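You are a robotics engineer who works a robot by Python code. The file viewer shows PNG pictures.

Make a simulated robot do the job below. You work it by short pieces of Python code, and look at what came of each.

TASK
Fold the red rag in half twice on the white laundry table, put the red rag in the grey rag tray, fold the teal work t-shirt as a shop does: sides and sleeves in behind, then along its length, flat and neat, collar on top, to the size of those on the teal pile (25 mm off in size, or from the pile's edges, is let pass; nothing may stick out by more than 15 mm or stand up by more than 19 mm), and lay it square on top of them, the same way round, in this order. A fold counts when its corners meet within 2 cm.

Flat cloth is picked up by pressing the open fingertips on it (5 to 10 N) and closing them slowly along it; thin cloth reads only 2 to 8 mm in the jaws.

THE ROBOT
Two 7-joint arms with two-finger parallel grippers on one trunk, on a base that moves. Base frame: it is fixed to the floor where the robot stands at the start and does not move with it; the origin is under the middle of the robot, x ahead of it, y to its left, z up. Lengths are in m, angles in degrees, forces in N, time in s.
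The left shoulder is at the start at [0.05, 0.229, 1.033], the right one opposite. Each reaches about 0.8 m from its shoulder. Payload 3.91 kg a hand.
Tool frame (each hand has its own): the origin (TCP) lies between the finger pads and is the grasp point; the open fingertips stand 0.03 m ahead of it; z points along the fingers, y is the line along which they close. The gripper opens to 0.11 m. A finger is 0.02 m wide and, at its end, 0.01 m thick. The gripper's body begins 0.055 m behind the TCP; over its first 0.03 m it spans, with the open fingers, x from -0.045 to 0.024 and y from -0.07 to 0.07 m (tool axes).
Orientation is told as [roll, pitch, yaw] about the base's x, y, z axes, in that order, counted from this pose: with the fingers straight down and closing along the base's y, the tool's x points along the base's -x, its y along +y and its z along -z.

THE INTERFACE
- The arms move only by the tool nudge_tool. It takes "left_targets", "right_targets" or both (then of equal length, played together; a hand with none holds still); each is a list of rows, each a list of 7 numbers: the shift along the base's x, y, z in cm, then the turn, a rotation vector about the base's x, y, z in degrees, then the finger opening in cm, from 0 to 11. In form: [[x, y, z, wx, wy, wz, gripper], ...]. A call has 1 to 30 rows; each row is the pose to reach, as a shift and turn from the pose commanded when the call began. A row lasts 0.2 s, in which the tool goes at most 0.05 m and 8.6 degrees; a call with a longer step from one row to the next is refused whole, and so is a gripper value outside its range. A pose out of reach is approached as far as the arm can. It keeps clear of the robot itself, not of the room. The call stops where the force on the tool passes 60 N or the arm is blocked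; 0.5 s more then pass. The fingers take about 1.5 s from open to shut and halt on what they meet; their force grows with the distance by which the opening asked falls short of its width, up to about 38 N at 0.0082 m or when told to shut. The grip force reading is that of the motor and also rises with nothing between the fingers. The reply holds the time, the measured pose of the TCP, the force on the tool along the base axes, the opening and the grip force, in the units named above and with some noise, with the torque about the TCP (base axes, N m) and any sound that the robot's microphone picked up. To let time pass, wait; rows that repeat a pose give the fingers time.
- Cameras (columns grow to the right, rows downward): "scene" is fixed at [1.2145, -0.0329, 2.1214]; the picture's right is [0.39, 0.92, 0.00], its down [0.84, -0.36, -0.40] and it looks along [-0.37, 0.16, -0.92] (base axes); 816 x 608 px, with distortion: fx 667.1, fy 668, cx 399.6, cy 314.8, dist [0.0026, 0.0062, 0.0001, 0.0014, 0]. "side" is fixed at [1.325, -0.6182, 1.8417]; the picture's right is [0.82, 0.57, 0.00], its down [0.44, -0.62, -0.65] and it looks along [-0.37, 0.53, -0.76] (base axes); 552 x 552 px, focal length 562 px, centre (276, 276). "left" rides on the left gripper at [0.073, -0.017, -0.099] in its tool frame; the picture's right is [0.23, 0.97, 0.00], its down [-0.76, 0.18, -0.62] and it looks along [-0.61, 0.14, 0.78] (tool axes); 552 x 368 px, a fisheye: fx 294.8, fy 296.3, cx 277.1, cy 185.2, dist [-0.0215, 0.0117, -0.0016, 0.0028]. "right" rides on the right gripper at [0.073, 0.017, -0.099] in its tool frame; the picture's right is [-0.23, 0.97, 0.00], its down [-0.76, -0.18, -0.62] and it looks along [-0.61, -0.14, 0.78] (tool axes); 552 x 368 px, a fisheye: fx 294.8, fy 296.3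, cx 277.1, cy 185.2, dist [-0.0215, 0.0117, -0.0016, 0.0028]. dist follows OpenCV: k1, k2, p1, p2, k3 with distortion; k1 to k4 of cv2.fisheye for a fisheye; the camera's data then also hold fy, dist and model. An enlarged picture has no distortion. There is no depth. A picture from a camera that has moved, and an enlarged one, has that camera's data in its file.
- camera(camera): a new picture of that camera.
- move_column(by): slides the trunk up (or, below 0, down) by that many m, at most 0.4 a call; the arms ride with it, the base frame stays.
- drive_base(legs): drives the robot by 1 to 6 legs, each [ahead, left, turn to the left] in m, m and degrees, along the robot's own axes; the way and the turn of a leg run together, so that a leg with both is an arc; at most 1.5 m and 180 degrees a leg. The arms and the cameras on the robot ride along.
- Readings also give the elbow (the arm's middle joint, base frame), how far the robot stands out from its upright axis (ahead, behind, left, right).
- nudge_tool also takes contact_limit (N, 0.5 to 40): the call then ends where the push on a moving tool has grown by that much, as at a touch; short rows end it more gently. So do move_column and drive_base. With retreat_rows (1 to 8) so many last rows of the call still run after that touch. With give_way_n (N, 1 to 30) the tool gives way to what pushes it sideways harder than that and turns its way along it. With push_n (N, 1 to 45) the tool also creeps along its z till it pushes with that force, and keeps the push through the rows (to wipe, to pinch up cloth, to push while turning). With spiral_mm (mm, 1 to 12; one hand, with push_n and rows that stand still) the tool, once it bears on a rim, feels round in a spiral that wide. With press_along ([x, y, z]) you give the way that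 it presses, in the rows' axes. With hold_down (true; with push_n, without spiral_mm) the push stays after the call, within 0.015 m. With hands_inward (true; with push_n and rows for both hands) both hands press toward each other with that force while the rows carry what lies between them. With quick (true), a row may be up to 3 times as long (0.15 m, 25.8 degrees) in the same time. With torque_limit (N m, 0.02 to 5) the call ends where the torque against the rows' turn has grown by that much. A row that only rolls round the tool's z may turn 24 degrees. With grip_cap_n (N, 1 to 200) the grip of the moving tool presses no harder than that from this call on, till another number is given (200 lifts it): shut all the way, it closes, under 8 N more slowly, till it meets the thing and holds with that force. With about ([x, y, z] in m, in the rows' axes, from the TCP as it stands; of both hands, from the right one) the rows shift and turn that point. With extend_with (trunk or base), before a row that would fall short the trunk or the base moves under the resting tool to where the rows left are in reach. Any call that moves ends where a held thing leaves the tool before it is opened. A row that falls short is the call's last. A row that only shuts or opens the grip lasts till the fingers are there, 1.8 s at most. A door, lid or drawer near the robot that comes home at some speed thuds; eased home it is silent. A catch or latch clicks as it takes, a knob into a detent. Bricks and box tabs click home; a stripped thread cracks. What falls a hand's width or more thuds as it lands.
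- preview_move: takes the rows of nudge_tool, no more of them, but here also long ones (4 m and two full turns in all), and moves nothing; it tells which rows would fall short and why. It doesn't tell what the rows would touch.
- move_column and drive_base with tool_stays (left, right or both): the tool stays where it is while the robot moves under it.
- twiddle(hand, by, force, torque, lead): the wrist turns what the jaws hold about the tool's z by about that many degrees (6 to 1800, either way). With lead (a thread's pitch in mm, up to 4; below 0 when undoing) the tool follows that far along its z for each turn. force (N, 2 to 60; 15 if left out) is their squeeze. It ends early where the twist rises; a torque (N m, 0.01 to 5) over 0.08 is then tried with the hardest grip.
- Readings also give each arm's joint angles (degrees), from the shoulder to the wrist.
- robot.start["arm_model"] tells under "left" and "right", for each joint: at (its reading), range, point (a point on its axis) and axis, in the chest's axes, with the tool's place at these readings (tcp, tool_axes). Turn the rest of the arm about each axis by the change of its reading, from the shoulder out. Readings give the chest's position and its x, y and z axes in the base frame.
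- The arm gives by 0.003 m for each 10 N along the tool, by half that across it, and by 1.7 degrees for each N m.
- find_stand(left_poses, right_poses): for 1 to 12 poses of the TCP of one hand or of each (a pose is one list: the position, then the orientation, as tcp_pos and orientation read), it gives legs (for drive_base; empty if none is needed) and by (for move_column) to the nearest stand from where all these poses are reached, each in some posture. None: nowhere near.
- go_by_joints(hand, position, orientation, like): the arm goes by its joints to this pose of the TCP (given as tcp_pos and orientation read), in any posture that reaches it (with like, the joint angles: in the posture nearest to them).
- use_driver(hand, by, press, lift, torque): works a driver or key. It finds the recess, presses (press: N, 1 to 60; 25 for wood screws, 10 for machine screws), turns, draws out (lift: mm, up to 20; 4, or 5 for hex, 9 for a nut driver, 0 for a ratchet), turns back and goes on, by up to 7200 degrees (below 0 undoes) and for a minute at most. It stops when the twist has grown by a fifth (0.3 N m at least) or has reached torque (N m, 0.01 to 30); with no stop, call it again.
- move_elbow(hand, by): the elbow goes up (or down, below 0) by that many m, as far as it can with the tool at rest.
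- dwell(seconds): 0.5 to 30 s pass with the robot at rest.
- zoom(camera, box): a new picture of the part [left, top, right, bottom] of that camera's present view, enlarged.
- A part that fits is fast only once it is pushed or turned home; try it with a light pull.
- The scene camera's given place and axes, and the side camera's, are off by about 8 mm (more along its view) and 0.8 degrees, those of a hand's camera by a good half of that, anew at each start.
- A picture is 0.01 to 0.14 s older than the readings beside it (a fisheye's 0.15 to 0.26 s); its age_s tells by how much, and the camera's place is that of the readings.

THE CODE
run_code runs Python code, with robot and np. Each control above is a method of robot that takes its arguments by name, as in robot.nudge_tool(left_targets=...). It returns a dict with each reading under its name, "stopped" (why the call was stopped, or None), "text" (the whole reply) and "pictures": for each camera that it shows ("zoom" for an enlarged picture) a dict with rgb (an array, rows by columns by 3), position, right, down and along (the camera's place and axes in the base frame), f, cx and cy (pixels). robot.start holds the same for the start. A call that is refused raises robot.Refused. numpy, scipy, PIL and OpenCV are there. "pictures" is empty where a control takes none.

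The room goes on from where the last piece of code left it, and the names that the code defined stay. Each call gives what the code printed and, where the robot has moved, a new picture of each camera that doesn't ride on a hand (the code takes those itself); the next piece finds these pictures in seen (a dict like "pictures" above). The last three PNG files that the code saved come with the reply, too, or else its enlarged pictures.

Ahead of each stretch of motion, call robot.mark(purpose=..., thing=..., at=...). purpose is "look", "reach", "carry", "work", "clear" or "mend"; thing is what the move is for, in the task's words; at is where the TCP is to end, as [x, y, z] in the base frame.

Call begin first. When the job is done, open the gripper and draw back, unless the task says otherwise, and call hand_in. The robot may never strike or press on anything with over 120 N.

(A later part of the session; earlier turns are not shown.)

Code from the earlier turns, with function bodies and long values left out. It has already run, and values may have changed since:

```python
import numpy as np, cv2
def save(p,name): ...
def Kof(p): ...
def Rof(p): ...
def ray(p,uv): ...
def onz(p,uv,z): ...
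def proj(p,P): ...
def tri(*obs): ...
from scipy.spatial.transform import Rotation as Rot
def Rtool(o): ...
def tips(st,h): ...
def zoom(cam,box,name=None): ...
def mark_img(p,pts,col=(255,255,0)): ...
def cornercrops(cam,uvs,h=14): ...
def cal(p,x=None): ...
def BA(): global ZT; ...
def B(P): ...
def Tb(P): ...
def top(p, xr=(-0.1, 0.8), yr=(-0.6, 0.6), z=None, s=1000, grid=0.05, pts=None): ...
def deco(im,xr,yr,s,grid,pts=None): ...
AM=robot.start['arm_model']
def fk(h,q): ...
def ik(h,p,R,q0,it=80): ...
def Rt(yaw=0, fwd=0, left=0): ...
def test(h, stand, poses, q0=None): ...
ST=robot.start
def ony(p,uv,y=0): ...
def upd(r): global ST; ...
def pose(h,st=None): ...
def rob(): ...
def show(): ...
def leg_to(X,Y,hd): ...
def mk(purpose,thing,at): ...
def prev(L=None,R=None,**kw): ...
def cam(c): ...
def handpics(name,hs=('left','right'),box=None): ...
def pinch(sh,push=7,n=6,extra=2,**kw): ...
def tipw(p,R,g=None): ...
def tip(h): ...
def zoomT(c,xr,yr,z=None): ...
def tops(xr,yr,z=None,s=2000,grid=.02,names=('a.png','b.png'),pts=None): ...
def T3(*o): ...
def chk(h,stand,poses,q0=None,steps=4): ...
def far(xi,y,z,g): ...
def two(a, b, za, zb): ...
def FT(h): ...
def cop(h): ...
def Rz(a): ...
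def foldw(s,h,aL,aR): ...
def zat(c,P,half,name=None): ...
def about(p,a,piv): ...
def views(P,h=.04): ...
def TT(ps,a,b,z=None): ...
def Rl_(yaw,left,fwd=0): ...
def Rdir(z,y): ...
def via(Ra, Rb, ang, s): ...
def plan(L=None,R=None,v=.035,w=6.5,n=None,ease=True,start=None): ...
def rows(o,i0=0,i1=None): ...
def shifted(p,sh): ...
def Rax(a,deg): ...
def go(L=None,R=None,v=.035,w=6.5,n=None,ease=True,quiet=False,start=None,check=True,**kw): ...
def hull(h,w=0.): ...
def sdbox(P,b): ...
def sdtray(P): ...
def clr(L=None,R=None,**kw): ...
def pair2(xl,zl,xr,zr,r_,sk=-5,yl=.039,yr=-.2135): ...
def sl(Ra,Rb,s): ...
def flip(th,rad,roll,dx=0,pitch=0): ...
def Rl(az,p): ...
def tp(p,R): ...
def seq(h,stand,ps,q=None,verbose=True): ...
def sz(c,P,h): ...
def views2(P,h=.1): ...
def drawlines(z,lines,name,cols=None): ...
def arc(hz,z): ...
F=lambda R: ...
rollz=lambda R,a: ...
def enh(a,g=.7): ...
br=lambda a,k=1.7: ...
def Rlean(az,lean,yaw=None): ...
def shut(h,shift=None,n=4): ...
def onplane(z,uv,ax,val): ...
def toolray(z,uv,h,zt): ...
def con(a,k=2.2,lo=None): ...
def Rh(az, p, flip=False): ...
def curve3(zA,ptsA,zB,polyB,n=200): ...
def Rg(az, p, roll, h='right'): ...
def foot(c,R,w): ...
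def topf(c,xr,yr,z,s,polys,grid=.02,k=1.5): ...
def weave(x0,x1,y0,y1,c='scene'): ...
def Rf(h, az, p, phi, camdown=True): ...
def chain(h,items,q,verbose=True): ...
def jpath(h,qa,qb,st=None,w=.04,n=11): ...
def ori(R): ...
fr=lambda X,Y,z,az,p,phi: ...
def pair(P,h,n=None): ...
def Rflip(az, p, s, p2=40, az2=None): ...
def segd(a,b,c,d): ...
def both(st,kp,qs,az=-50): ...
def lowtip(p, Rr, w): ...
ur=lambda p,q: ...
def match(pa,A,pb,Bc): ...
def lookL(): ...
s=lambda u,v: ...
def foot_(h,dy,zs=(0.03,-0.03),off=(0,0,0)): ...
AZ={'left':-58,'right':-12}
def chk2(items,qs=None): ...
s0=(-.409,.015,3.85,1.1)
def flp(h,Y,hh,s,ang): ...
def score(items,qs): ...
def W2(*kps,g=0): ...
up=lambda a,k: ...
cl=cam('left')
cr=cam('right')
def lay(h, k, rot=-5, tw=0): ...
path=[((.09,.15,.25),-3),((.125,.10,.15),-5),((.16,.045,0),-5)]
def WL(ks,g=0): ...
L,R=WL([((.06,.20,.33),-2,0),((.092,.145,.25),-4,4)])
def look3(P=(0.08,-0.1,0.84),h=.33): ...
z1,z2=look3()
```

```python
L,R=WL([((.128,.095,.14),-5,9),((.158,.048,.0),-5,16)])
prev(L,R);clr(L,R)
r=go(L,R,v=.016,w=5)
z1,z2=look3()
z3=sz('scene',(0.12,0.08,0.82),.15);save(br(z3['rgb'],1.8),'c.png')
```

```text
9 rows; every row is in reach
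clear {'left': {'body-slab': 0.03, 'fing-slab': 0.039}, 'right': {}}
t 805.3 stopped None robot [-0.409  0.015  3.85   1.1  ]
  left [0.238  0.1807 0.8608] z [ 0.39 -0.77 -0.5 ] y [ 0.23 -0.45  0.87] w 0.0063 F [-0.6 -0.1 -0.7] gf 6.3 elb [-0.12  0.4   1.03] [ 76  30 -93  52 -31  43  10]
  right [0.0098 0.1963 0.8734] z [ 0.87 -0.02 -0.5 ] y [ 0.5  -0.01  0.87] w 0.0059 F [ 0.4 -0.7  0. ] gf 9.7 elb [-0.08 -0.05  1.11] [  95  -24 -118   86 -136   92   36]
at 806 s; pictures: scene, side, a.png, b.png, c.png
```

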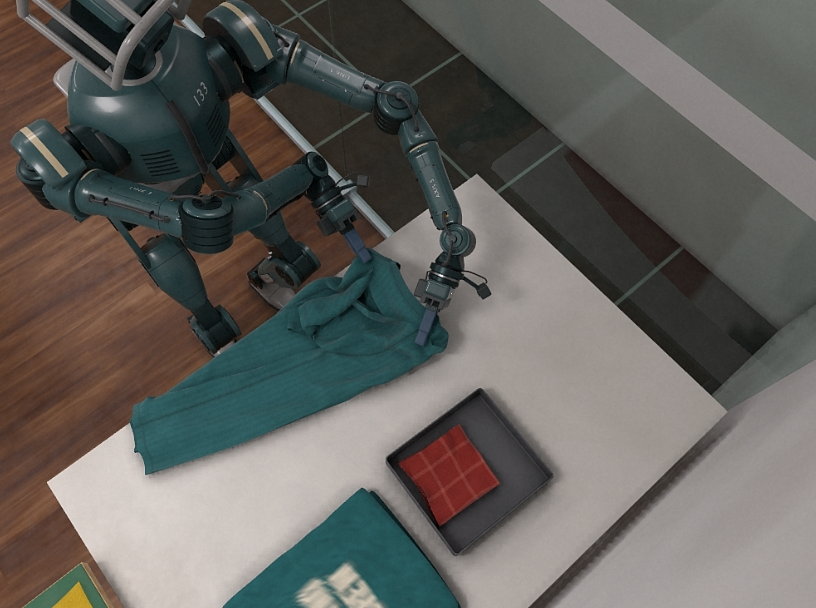

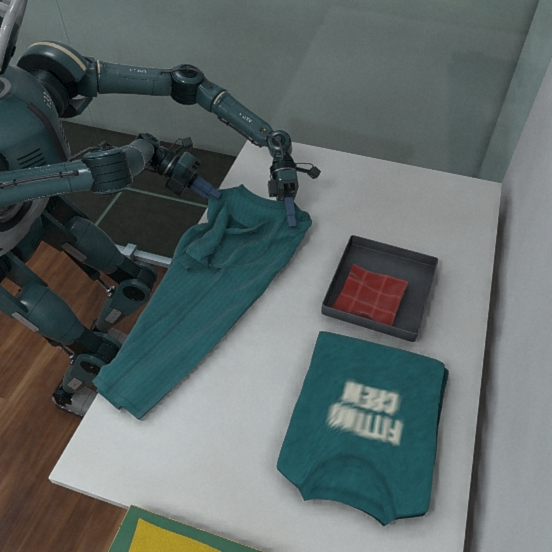

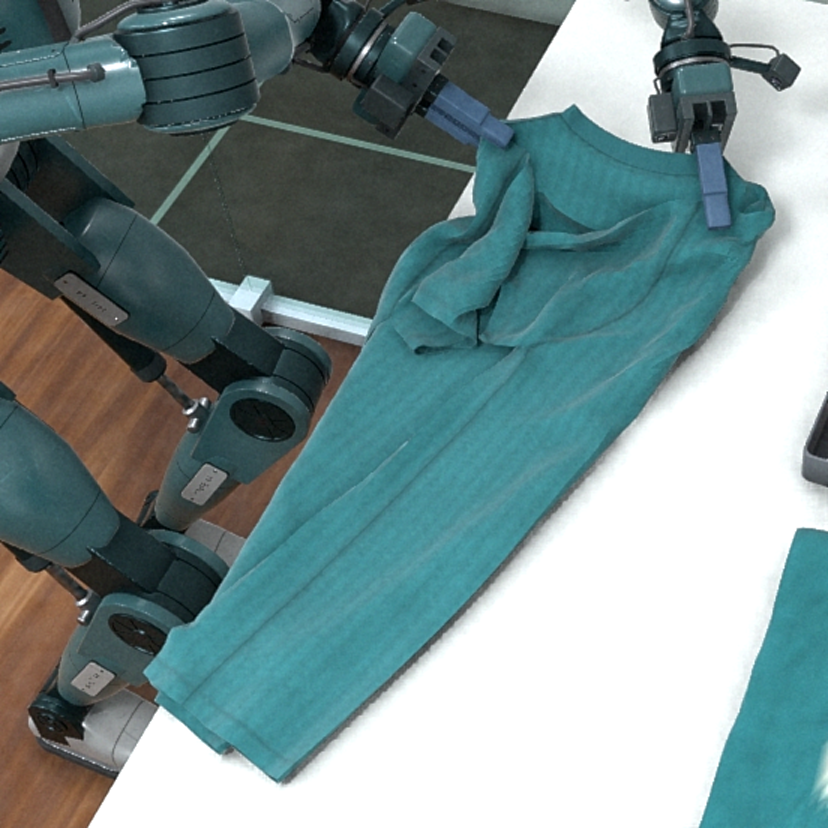

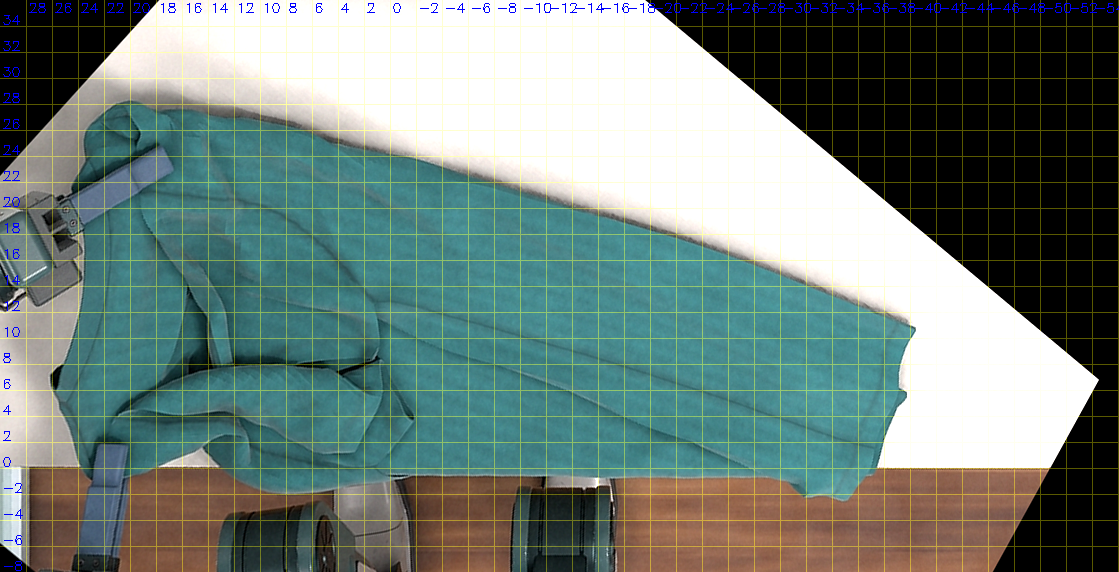

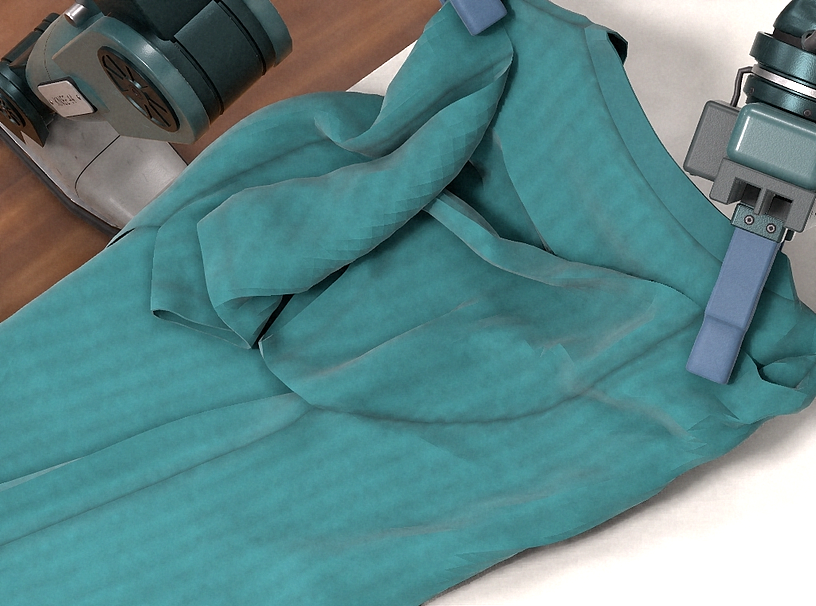

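```python
t=tip('right');Rr=pose('right')[1];print(t)
PP=np.array([0.078,-0.322]);piv=np.array([0.25,0.158])
def Rp(yaw,lean=15): return Rt(yaw,lean)
for yw in (-17.6,162.4):
    print(yw,Rt(yw,15).round(2).tolist(),chk('right',s0,[tp((-.03,.19,.85),Rr),tp((0,0,.92),sl(Rr,Rt(yw,15),.5)),tp((*PP,.83),Rt(yw,15)),tp((.245,-.352,.81),Rt(yw+17.6,20))])[:3])
```

```text
[0.0358 0.1958 0.8584]
-17.6 [[-0.92, 0.29, 0.26], [0.3, 0.95, 0.0], [-0.25, 0.08, -0.97]] (np.float64(0.0013182071937442382), np.float64(3.0), array([  55.0206,   41.6039,  -38.2893,   63.7801, -128.7942,   80.4908, -169.    ]))
162.4 [[0.92, -0.29, 0.26], [-0.3, -0.95, 0.0], [0.25, -0.08, -0.97]] (np.float64(0.0013182071937442382), np.float64(3.0), array([  47.1888,   22.7147,   -0.4047,   63.8471, -161.    ,   92.4748,   -5.9095]))
at 806 s; pictures: none, as the robot has not moved
```

```python
print(robot.start['right_joint angles'],robot.start['left_joint angles'])
def sols(h,st,p,R,n=40,seed=0):
    rg=np.array(AM[h]['range']);rs=np.random.RandomState(seed);out=[]
    Rs=Rot.from_euler('z',st[2],degrees=True).as_matrix();o=np.array([st[0],st[1],st[3]]);P,_=tp(p,R)
    for i in range(n):
        q=rg[:,0]+(rg[:,1]-rg[:,0])*(.15+.7*rs.rand(7))
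        q,e,el=ik(h,Rs.T@(P-o),Rs.T@R,q,it=120)
        if e<1e-3: out.append((float(np.minimum(q-rg[:,0],rg[:,1]-q).min()),q,Rs@el+o))
    return sorted(out,key=lambda x:-x[0])
for yw in (-17.6,162.4):
    print(yw)
    for m,q,el in sols('right',s0,(*PP,.83),Rt(yw,15))[:6]: print('  ',round(m),q.round(),el.round(2))
```

```text
[151.2, 15.6, -121.2, 77.7, -33.1, 97.9, -131.2] [139.2, 31.5, -127.1, 65.5, 128.9, -101.6, 24.3]
-17.6
   35 [ 62.  73. -68. 109.  71. -76.  58.] [-0.23 -0.49  1.06]
   35 [ 62.  73. -67. 109.  71. -77.  58.] [-0.23 -0.49  1.06]
   35 [  82.   74.  -91.  109. -105.   71. -121.] [-0.22 -0.5   1.08]
   35 [ 69.  74. -77. 109.  73. -74.  58.] [-0.22 -0.49  1.07]
   34 [ 50.  71. -53. 109.  69. -81.  56.] [-0.23 -0.49  1.03]
   34 [ 100.   73. -113.  109. -102.   65. -119.] [-0.22 -0.49  1.11]
162.4
   35 [  51.   71.  -54.  109.   69.  -80. -124.] [-0.23 -0.49  1.04]
   35 [  78.   74.  -87.  109.   74.  -72. -121.] [-0.22 -0.5   1.08]
   35 [  53.   72.  -57.  109.   69.  -79. -124.] [-0.23 -0.49  1.04]
   34 [  49.   71.  -52.  109.   68.  -81. -124.] [-0.23 -0.49  1.03]
   24 [  32.   62.  -28.  109.   61.  -91. -129.] [-0.23 -0.47  0.98]
   24 [  32.   62.  -28.  109. -119.   91.   51.] [-0.23 -0.47  0.98]
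at 806 s; pictures: none, as the robot has not moved
```

```python
t=tip('right');Rr=pose('right')[1]
RP=Rt(162.4,12)
R1=[tipw(t+[.002,0,-.022],Rr,0),tipw(t+[.002,0,-.024],Rr,.022)]
R2=[tipw(t+[-.045,-.003,-.018],Rr,.03),tipw((-.04,.15,.885),Rr,.04),tipw((0.0,-.08,.92),sl(Rr,RP,.5),.06),tipw((.07,-.29,.87),RP,.06),tipw((*PP,.822),RP,.06)]
prev(R=R1+R2);clr(R=R1+R2)
```

```text
29 rows; every row is in reach
clear {'right': {'fing-slab': 0.018}}
at 806 s; pictures: scene, side
```

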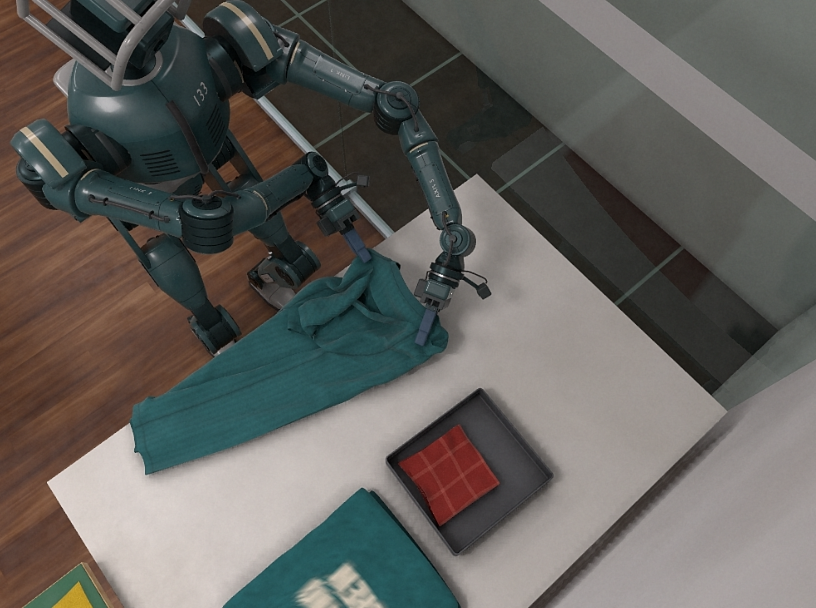

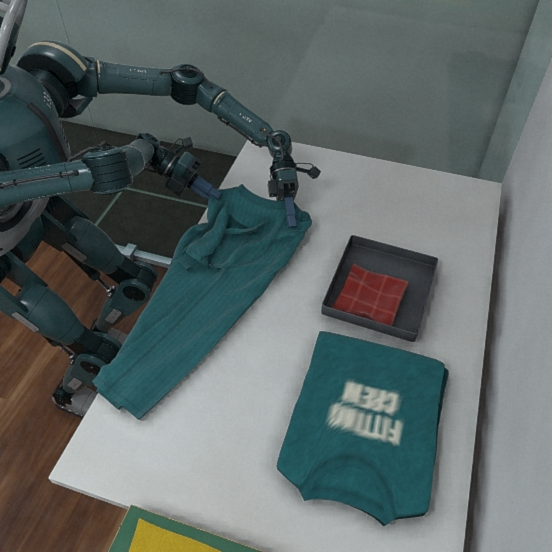

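```python
mk('mend','teal work t-shirt',(*PP,.84))
r=go(R=R1+R2[:1],v=.015)
z1,z2=look3()
save(br(np.rot90(cam('right')['rgb'],1),2),'c.png')
```

```text
t 808.2 stopped None robot [-0.409  0.015  3.85   1.1  ]
  left [0.2382 0.1811 0.861 ] z [ 0.4  -0.77 -0.5 ] y [ 0.23 -0.44  0.87] w 0.0063 F [-0.  -0.1 -0.7] gf 6.6 elb [-0.12  0.4   1.03] [ 77  30 -93  52 -31  43  10]
  right [-0.035   0.1934  0.855 ] z [ 0.87 -0.01 -0.5 ] y [ 0.5  -0.01  0.87] w 0.03 F [-0.1 -0.7 -0.3] gf 0.0 elb [-0.08 -0.05  1.07] [  86  -24 -115   91 -144  102   36]
at 808 s; pictures: scene, side, a.png, b.png, c.png
```

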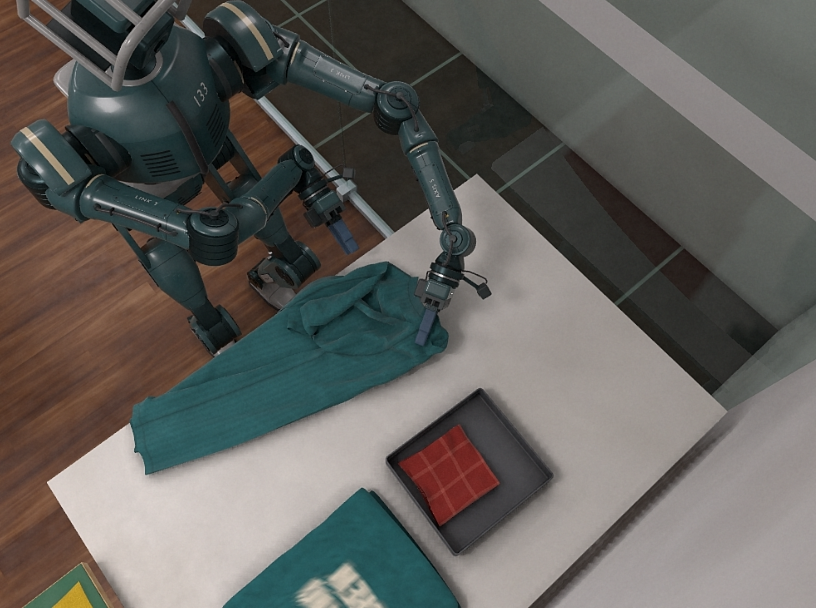

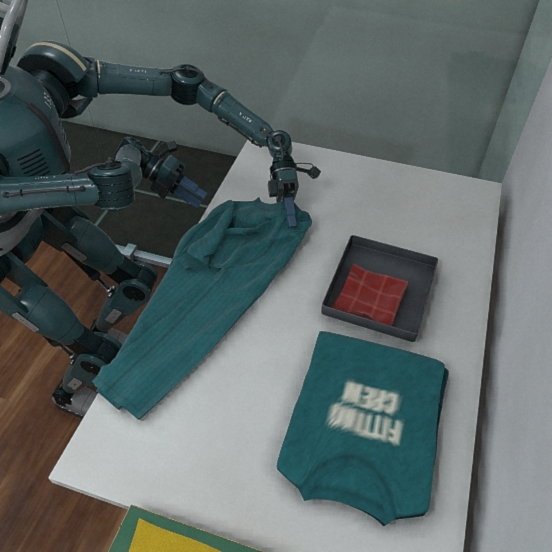

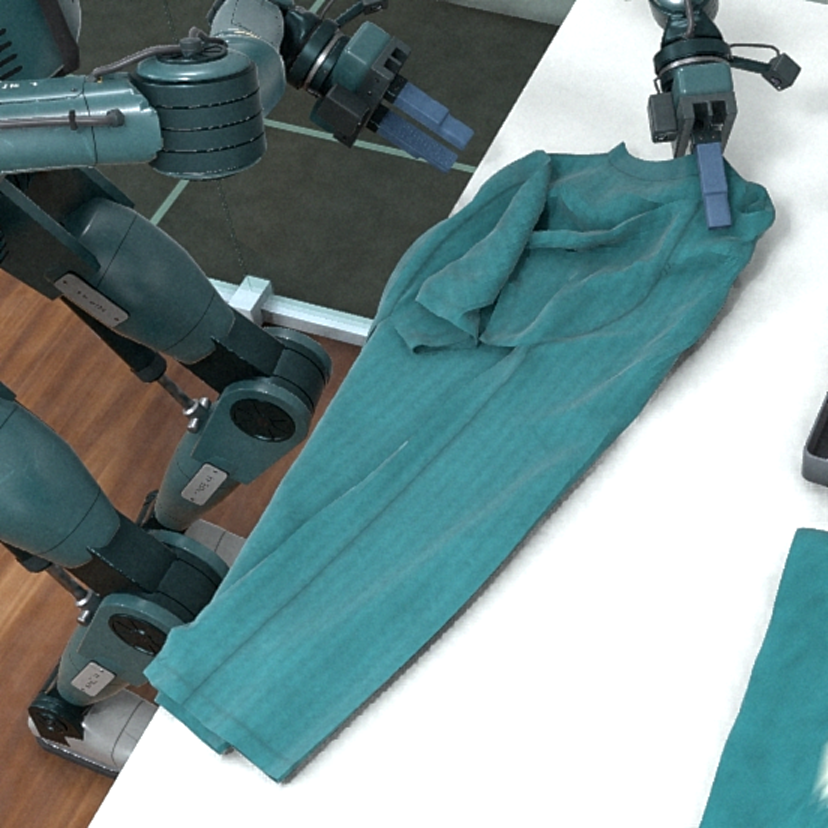

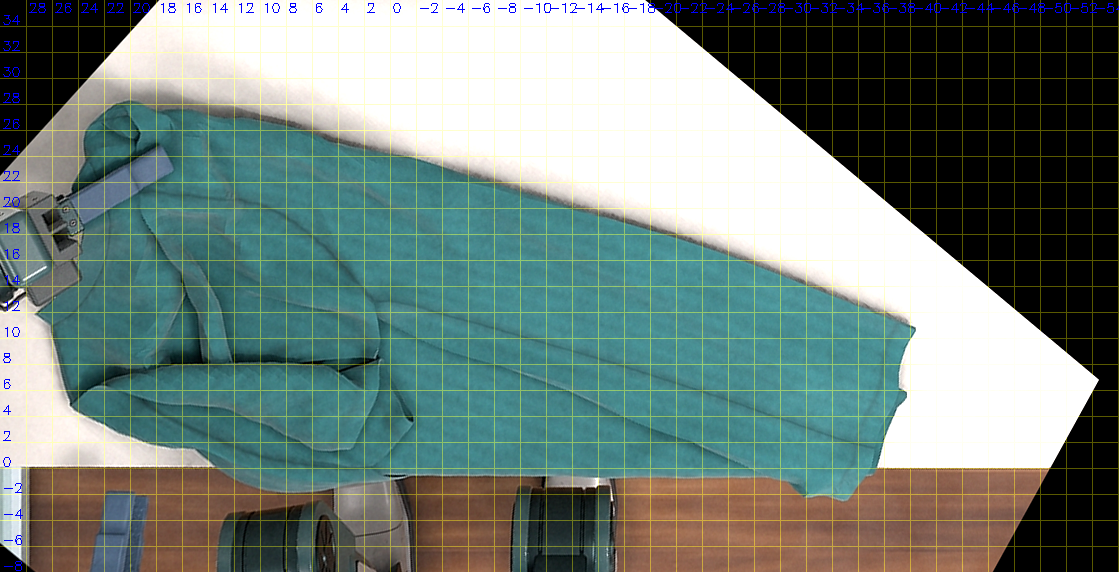

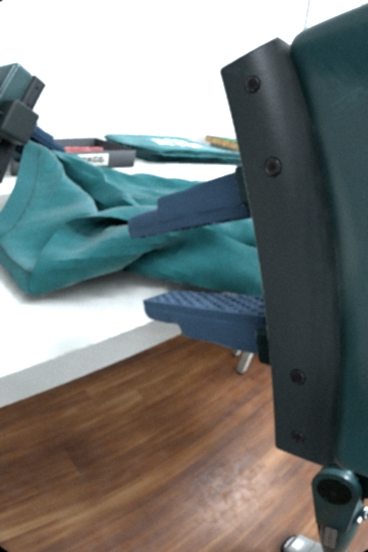

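```python
r=go(R=R2[1:],v=.035)
cr=cam('right');save(up(br(cr['rgb'],2),1.6),'c.png')
a,b=pair((0.06,-0.32,0.806),.12,'a.png');print(tip('right'))
```

```text
t 813.7 stopped None robot [-0.409  0.015  3.85   1.1  ]
  left [0.2382 0.181  0.861 ] z [ 0.4  -0.77 -0.5 ] y [ 0.23 -0.44  0.87] w 0.0063 F [ 0.   0.  -0.7] gf 6.6 elb [-0.12  0.4   1.03] [ 76  30 -93  52 -32  43  10]
  right [ 0.0721 -0.3223  0.8518] z [ 0.21  0.   -0.98] y [-0.29 -0.95 -0.06] w 0.0611 F [ 0.  -0.5  0.2] gf 0.0 elb [-0.21 -0.49  1.11] [  99   70 -112  106  -99   67   59]
[ 0.0782 -0.3223  0.8224]
at 814 s; pictures: scene, side, c.png, a.png
```

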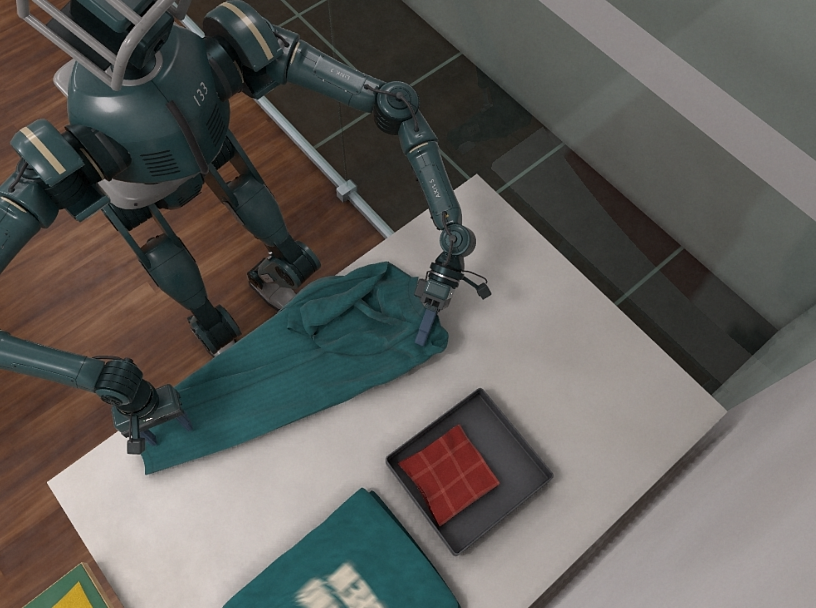

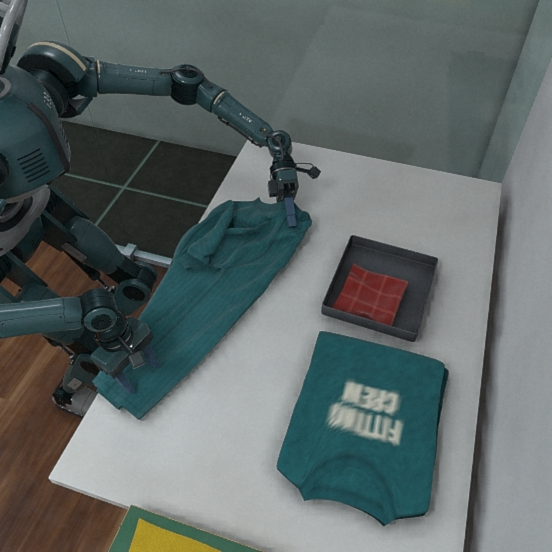

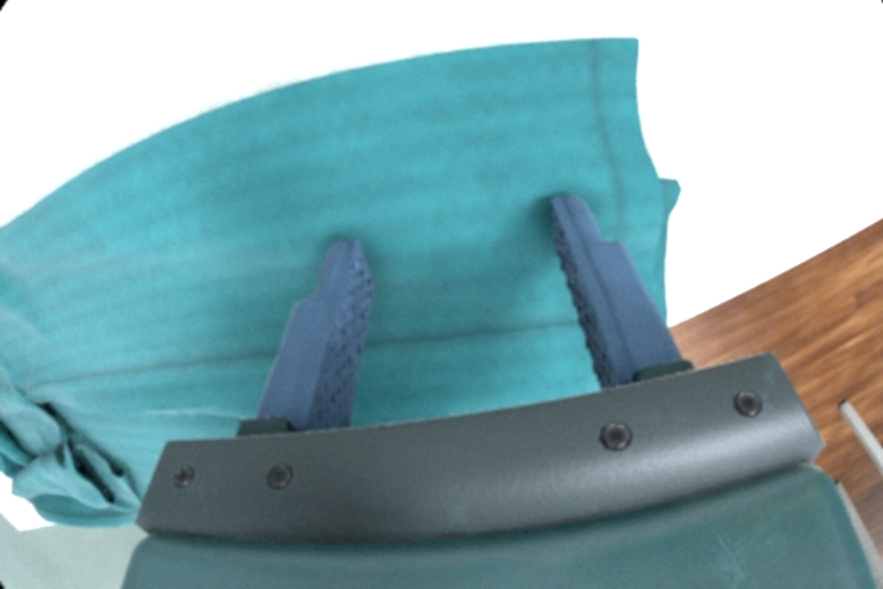

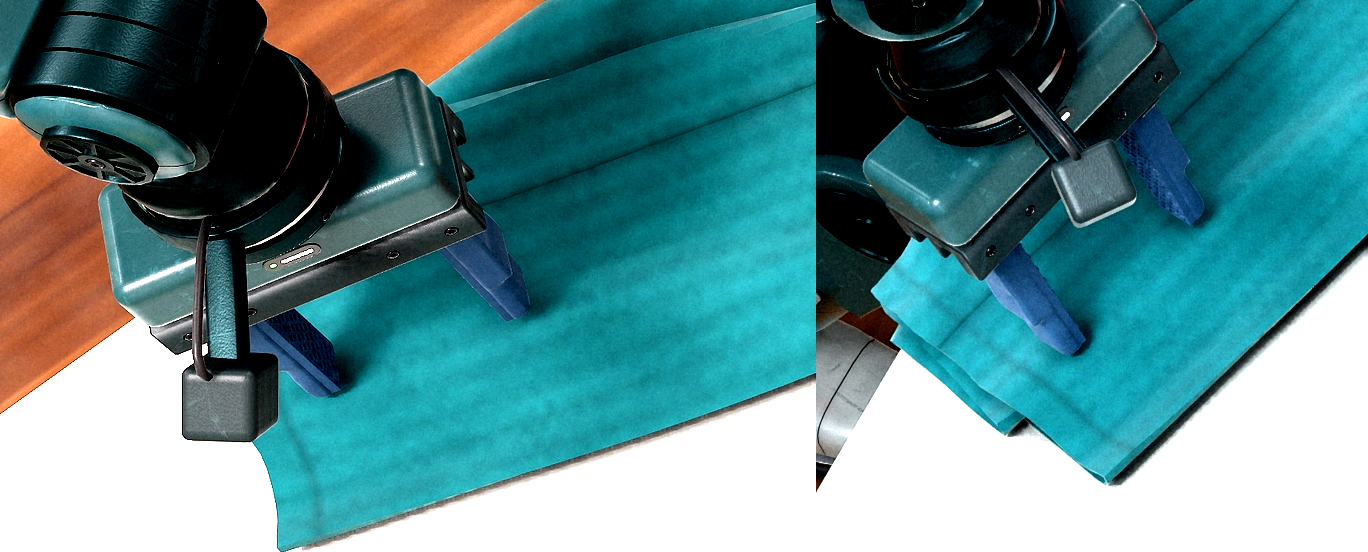

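```python
Rz=lambda a:Rot.from_euler('z',a,degrees=True).as_matrix()
RP=Rz(-17.6)@Rt(180,12)
r=go(R=[tipw((.082,-.322,.811),RP,.06)],n=3,quiet=True)
r=go(R=[(None,None,.06)],n=3,push_n=5,press_along=[0,0,-1],hold_down=True)
t=tip('right');print(t)
pv=np.array([.25,.158,t[2]])
Rw=[tipw(pv+Rz(a)@(t-pv)*(1+.004*a/17),Rz(a)@RP,.06) for a in (4,8,12,16.5)]
prev(R=Rw)
```

```text
t 815.8 stopped None robot [-0.409  0.015  3.85   1.1  ]
  left [0.238  0.181  0.8611] z [ 0.4  -0.77 -0.5 ] y [ 0.23 -0.44  0.87] w 0.0063 F [-0.2  0.3 -0.7] gf 6.6 elb [-0.12  0.4   1.03] [ 76  30 -93  52 -32  43  10]
  right [ 0.0757 -0.3197  0.8357] z [ 0.2  -0.06 -0.98] y [-0.31 -0.95 -0.  ] w 0.0578 F [-0.3 -0.9  2.8] gf 0.1 elb [-0.19 -0.48  1.11] [  97   68 -113  105 -102   67   62]
[ 0.0816 -0.3215  0.8063]
5 rows; every row is in reach
at 816 s; pictures: scene, side
```

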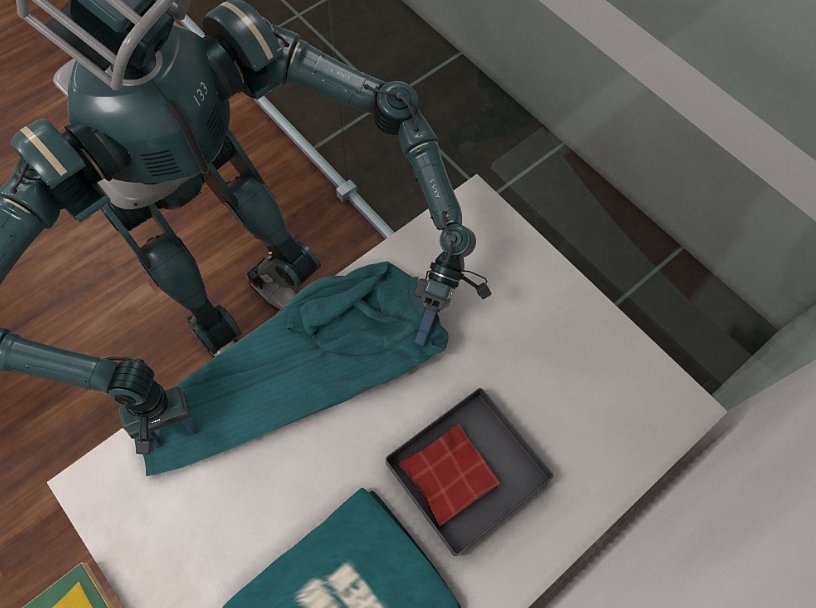

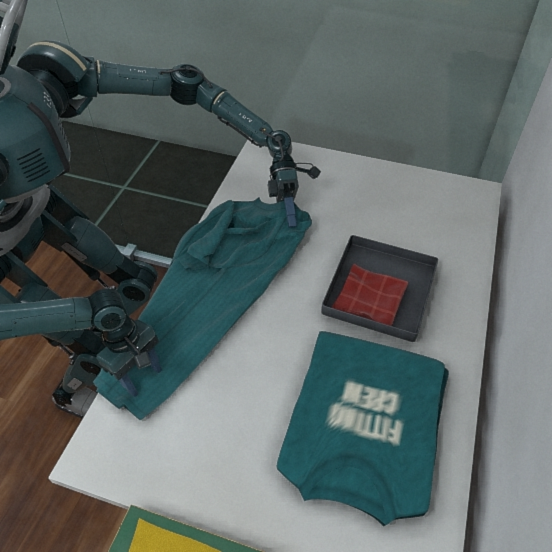

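```python
mk('mend','teal work t-shirt',(0.22,-0.35,.836))
r=go(R=[(None,None,.06)]+Rw[:3],v=.011,push_n=5,press_along=[0,0,-1],hold_down=True)
z1,z2=look3()
cr=cam('right');save(up(br(cr['rgb'],2),1.6),'c.png')
```

```text
t 818.9 stopped None robot [-0.409  0.015  3.85   1.1  ]
  left [0.2379 0.181  0.8611] z [ 0.4  -0.77 -0.5 ] y [ 0.23 -0.44  0.87] w 0.0063 F [-0.2  0.2 -0.6] gf 6.2 elb [-0.12  0.4   1.03] [ 76  30 -93  52 -32  43  10]
  right [ 0.1783 -0.3463  0.8351] z [ 0.21 -0.02 -0.98] y [-0.1 -1.   0. ] w 0.0601 F [-2.  -0.2  3.9] gf 0.0 elb [-0.13 -0.44  1.1 ] [  92   55 -108   75  -91   64   31]
at 819 s; pictures: scene, side, a.png, b.png, c.png
```

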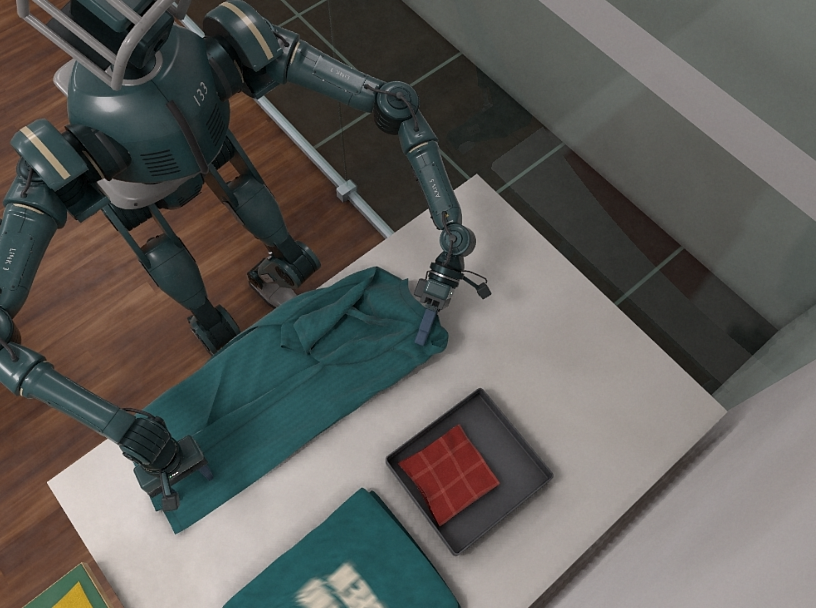

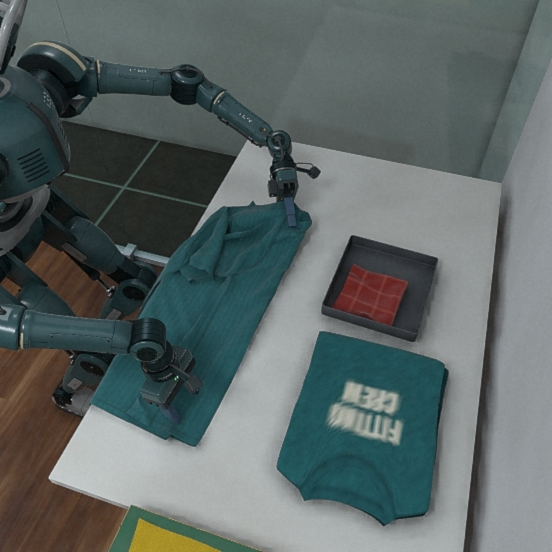

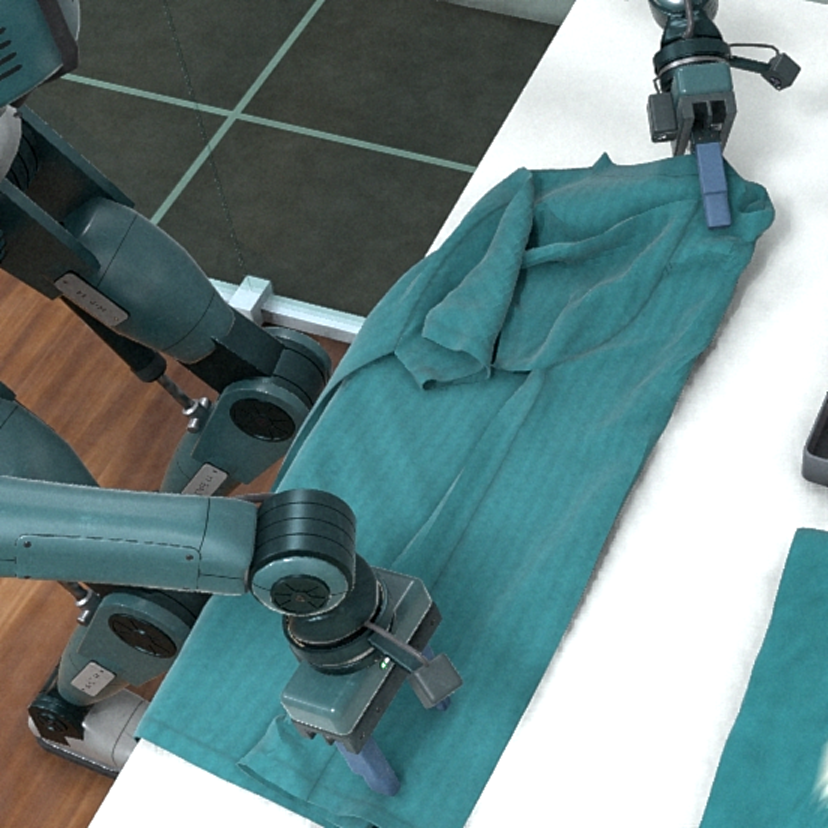

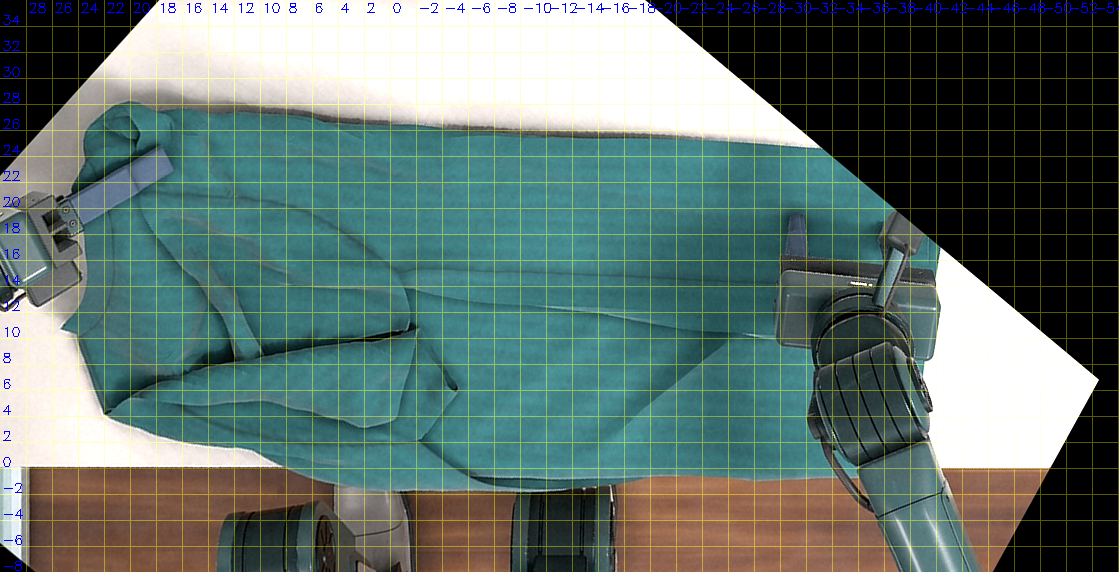

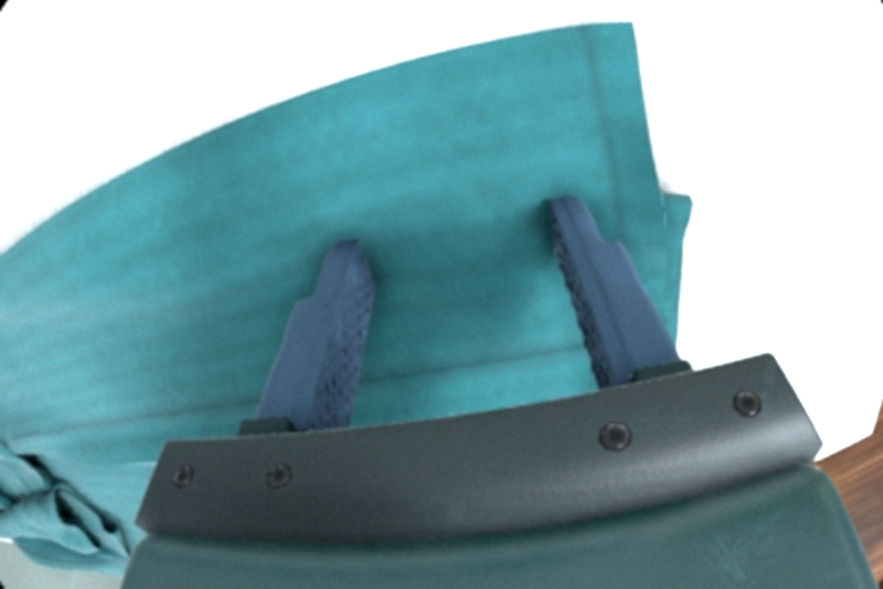

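```python
t=tip('right');print(t,Rw[3][0])
w_=Rw[3];w_=(np.r_[w_[0][:2],pose('right')[0][2]],w_[1],.06)
r=go(R=[w_],v=.011,push_n=5,press_along=[0,0,-1],hold_down=True)
def look3(P=(0.13,-0.1,0.82),h=.36,xr=(-0.08,0.34),yr=(-0.5,0.3)):
    z1=sz('side',P,h);z2=zoomT('scene',xr,yr,.806)
    save(up(br(z1['rgb'],1.7),1.5),'a.png');save(br(top(z2,xr,yr,0.806,1500,.02),1.6),'b.png');return z1,z2
z1,z2=look3()
z3=sz('scene',(0.12,0.08,0.82),.15);save(br(z3['rgb'],1.8),'c.png')
```

```text
[ 0.1846 -0.3469  0.8058] [ 0.2184 -0.3515  0.8357]
t 820.6 stopped None robot [-0.409  0.015  3.85   1.1  ]
  left [0.2378 0.181  0.8612] z [ 0.4  -0.77 -0.5 ] y [ 0.23 -0.44  0.87] w 0.0063 F [-0.2 -0.1 -0.8] gf 6.8 elb [-0.12  0.4   1.03] [ 76  30 -93  52 -32  43  10]
  right [ 0.2178 -0.3518  0.8349] z [ 0.21 -0.   -0.98] y [-0.02 -1.   -0.  ] w 0.0601 F [-1.9 -0.8  4.2] gf 0.1 elb [-0.11 -0.41  1.09] [  89   47 -106   60  -86   64   18]
at 822 s; pictures: scene, side, a.png, b.png, c.png
```

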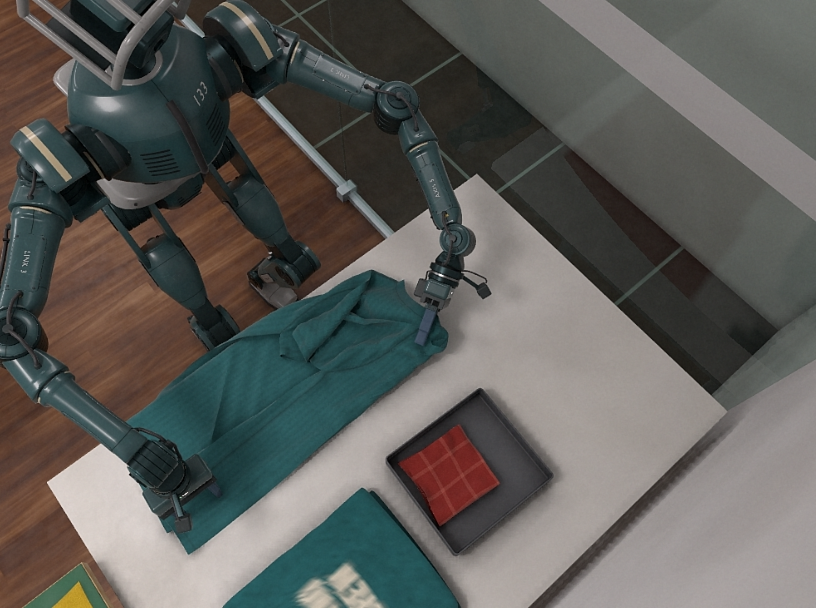

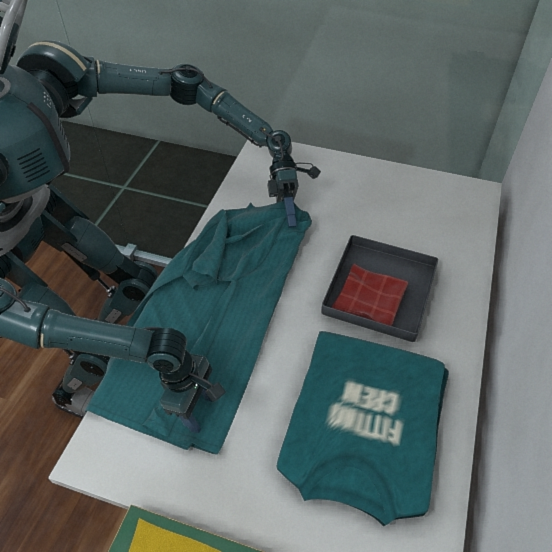

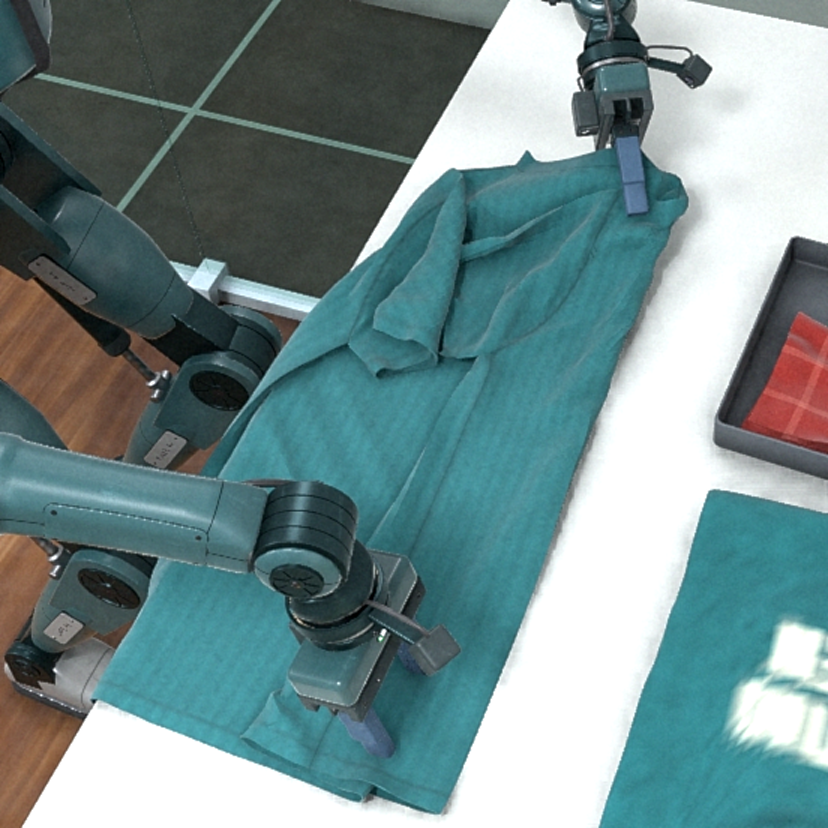

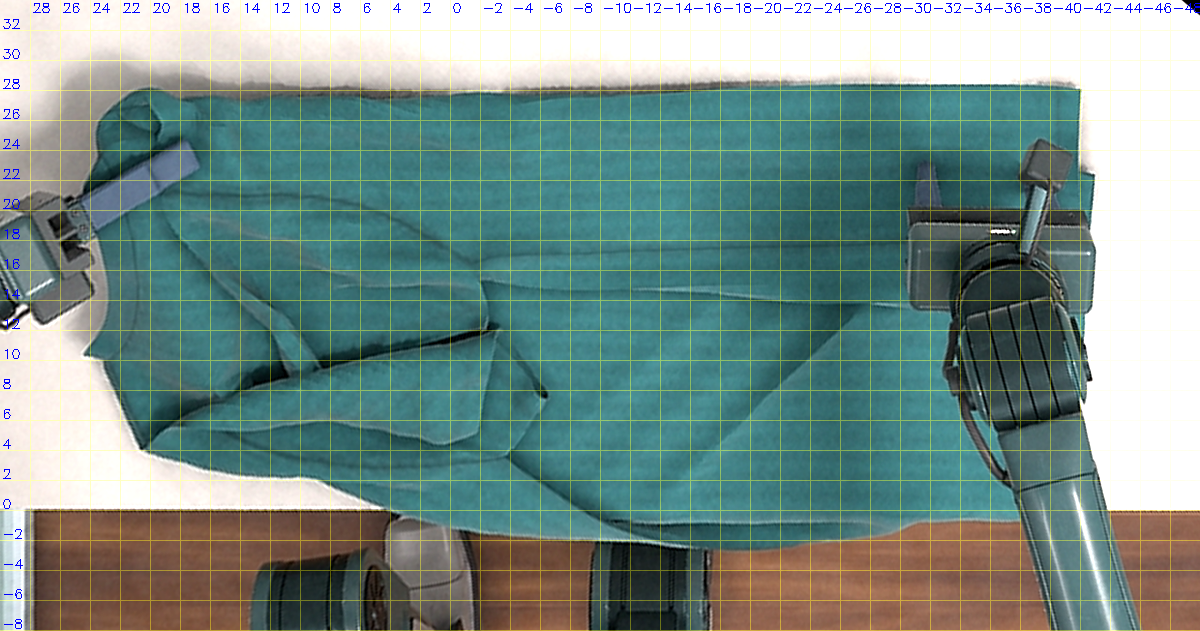

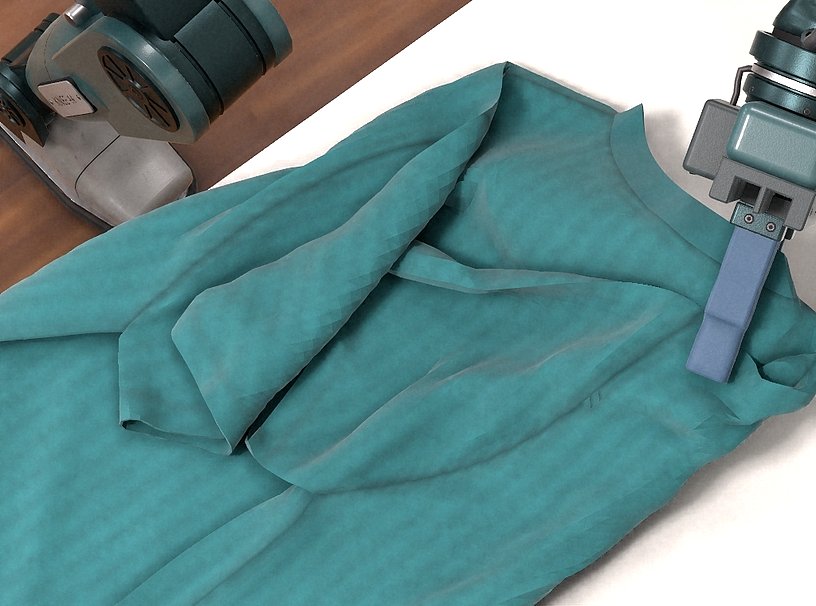

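```python
za=sz('scene',(0.09,0.04,0.82),.1);zb=sz('side',(0.09,0.04,0.82),.1)
save(up(br(za['rgb'],2),1.3),'a.png');save(up(br(zb['rgb'],2),1.6),'b.png')
def fpath(cd):
    return [((-0.008,-0.355,0.753),Rf('right',45,0,0,cd)),((-0.055,-0.355,0.80),Rf('right',55,15,90,cd)),((0.0,-0.36,0.865),Rf('right',65,30,175,cd)),((0.075,-0.36,0.825),Rf('right',70,40,250,cd))]
pl,Rl_=pose('left')
for st in [s0,(-.36,-.08,0,1.05),(-.33,-.15,0,1.0),(-.36,-.1,-10,1.0),(-.36,-.1,10,1.0)]:
    e,m,q,el=chk('left',st,[(pl,Rl_)],steps=6);print(st,'left',round(e,3),round(m),q.round())
    for cd in (False,True):
        ps=fpath(cd);best=None
        for m0,q,el in sols('right',st,*ps[0],n=25):
            if q[5]<0: continue
            q2_,out=seq('right',st,ps,q=q,verbose=False);E=max(o[0] for o in out);M=min(o[1] for o in out)
            if best is None or (E<.003,M)>(best[0]<.003,best[1]): best=(E,M,q.round(),q2_.round())
        print('   ',cd,best)
```

```text
(-0.409, 0.015, 3.85, 1.1) left 0.0 52 [ 77.  31. -93.  54. -32.  42.  11.]
    False (np.float64(0.00010497224993149822), np.float64(9.130100156562293), array([ -17.,   22.,   36.,   80.,  -60.,   79., -100.]), array([-57., 109.,  18.,  80.,  -6.,  54., 139.]))
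    True (np.float64(0.055226237485042), np.float64(3.0), array([-25.,  68., -21.,  80.,  19.,  61.,  32.]), array([ 100.,   80., -128.,   80.,  155.,  -57.,  151.]))
(-0.36, -0.08, 0, 1.05) left 0.0 53 [ 81.  56. -94.  73. -32.  46.  13.]
    False (np.float64(9.053124892334944e-05), np.float64(3.03332806465167), array([ -36.,   77.,  -20.,  109.,   35.,   47., -169.]), array([-41., 144., -15., 106.,  46.,  48., 107.]))
    True (np.float64(0.045685867786015286), np.float64(3.0), array([-39.,  74., -14., 109.,  31.,  45.,  15.]), array([ 123.,   80., -143.,  105.,  145.,  -44.,  169.]))
(-0.33, -0.15, 0, 1.0) left 0.0 54 [ 86.  66. -93.  75. -32.  56.  14.]
    False (np.float64(0.007766116779590929), np.float64(3.0), array([-42.,  17.,  21., 128., -64.,  50., -89.]), array([-25., 116.,   5., 122., -19.,  29., 169.]))
    True (np.float64(0.030572423104902005), np.float64(3.0), array([-54.,  76.,  -4., 128.,  46.,  35.,  -5.]), array([-25., 115.,   5., 122., 161., -29., 169.]))
(-0.36, -0.1, -10, 1.0) left 0.0 52 [ 87.  76. -95.  83. -34.  49.  18.]
    False (np.float64(6.05907720612617e-05), np.float64(14.702882091271448), array([-22.,  26.,  12., 116., -66.,  53., -82.]), array([-49., 128.,  27., 103.,  -6.,  40., 157.]))
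    True (np.float64(0.06925456617642514), np.float64(3.0), array([ -8.,  74., -34., 116.,  22.,  31.,  27.]), array([-56., 122.,  38., 103., 160., -41., 168.]))
(-0.36, -0.1, 10, 1.0) left 0.0 54 [ 87.  40. -93.  59. -32.  56.  15.]
    False (np.float64(0.0449223996064473), np.float64(3.0), array([-44.,  12.,  38., 122., -56.,  59., -91.]), array([-63.,  78.,  55., 110., -42.,  57., 169.]))
    True (np.float64(0.044910724394232035), np.float64(3.0), array([ -2., -18.,  73., 122., -88., 109., 105.]), array([-63.,  78.,  55., 110., 138., -57., 169.]))
at 822 s; pictures: a.png, b.png
```

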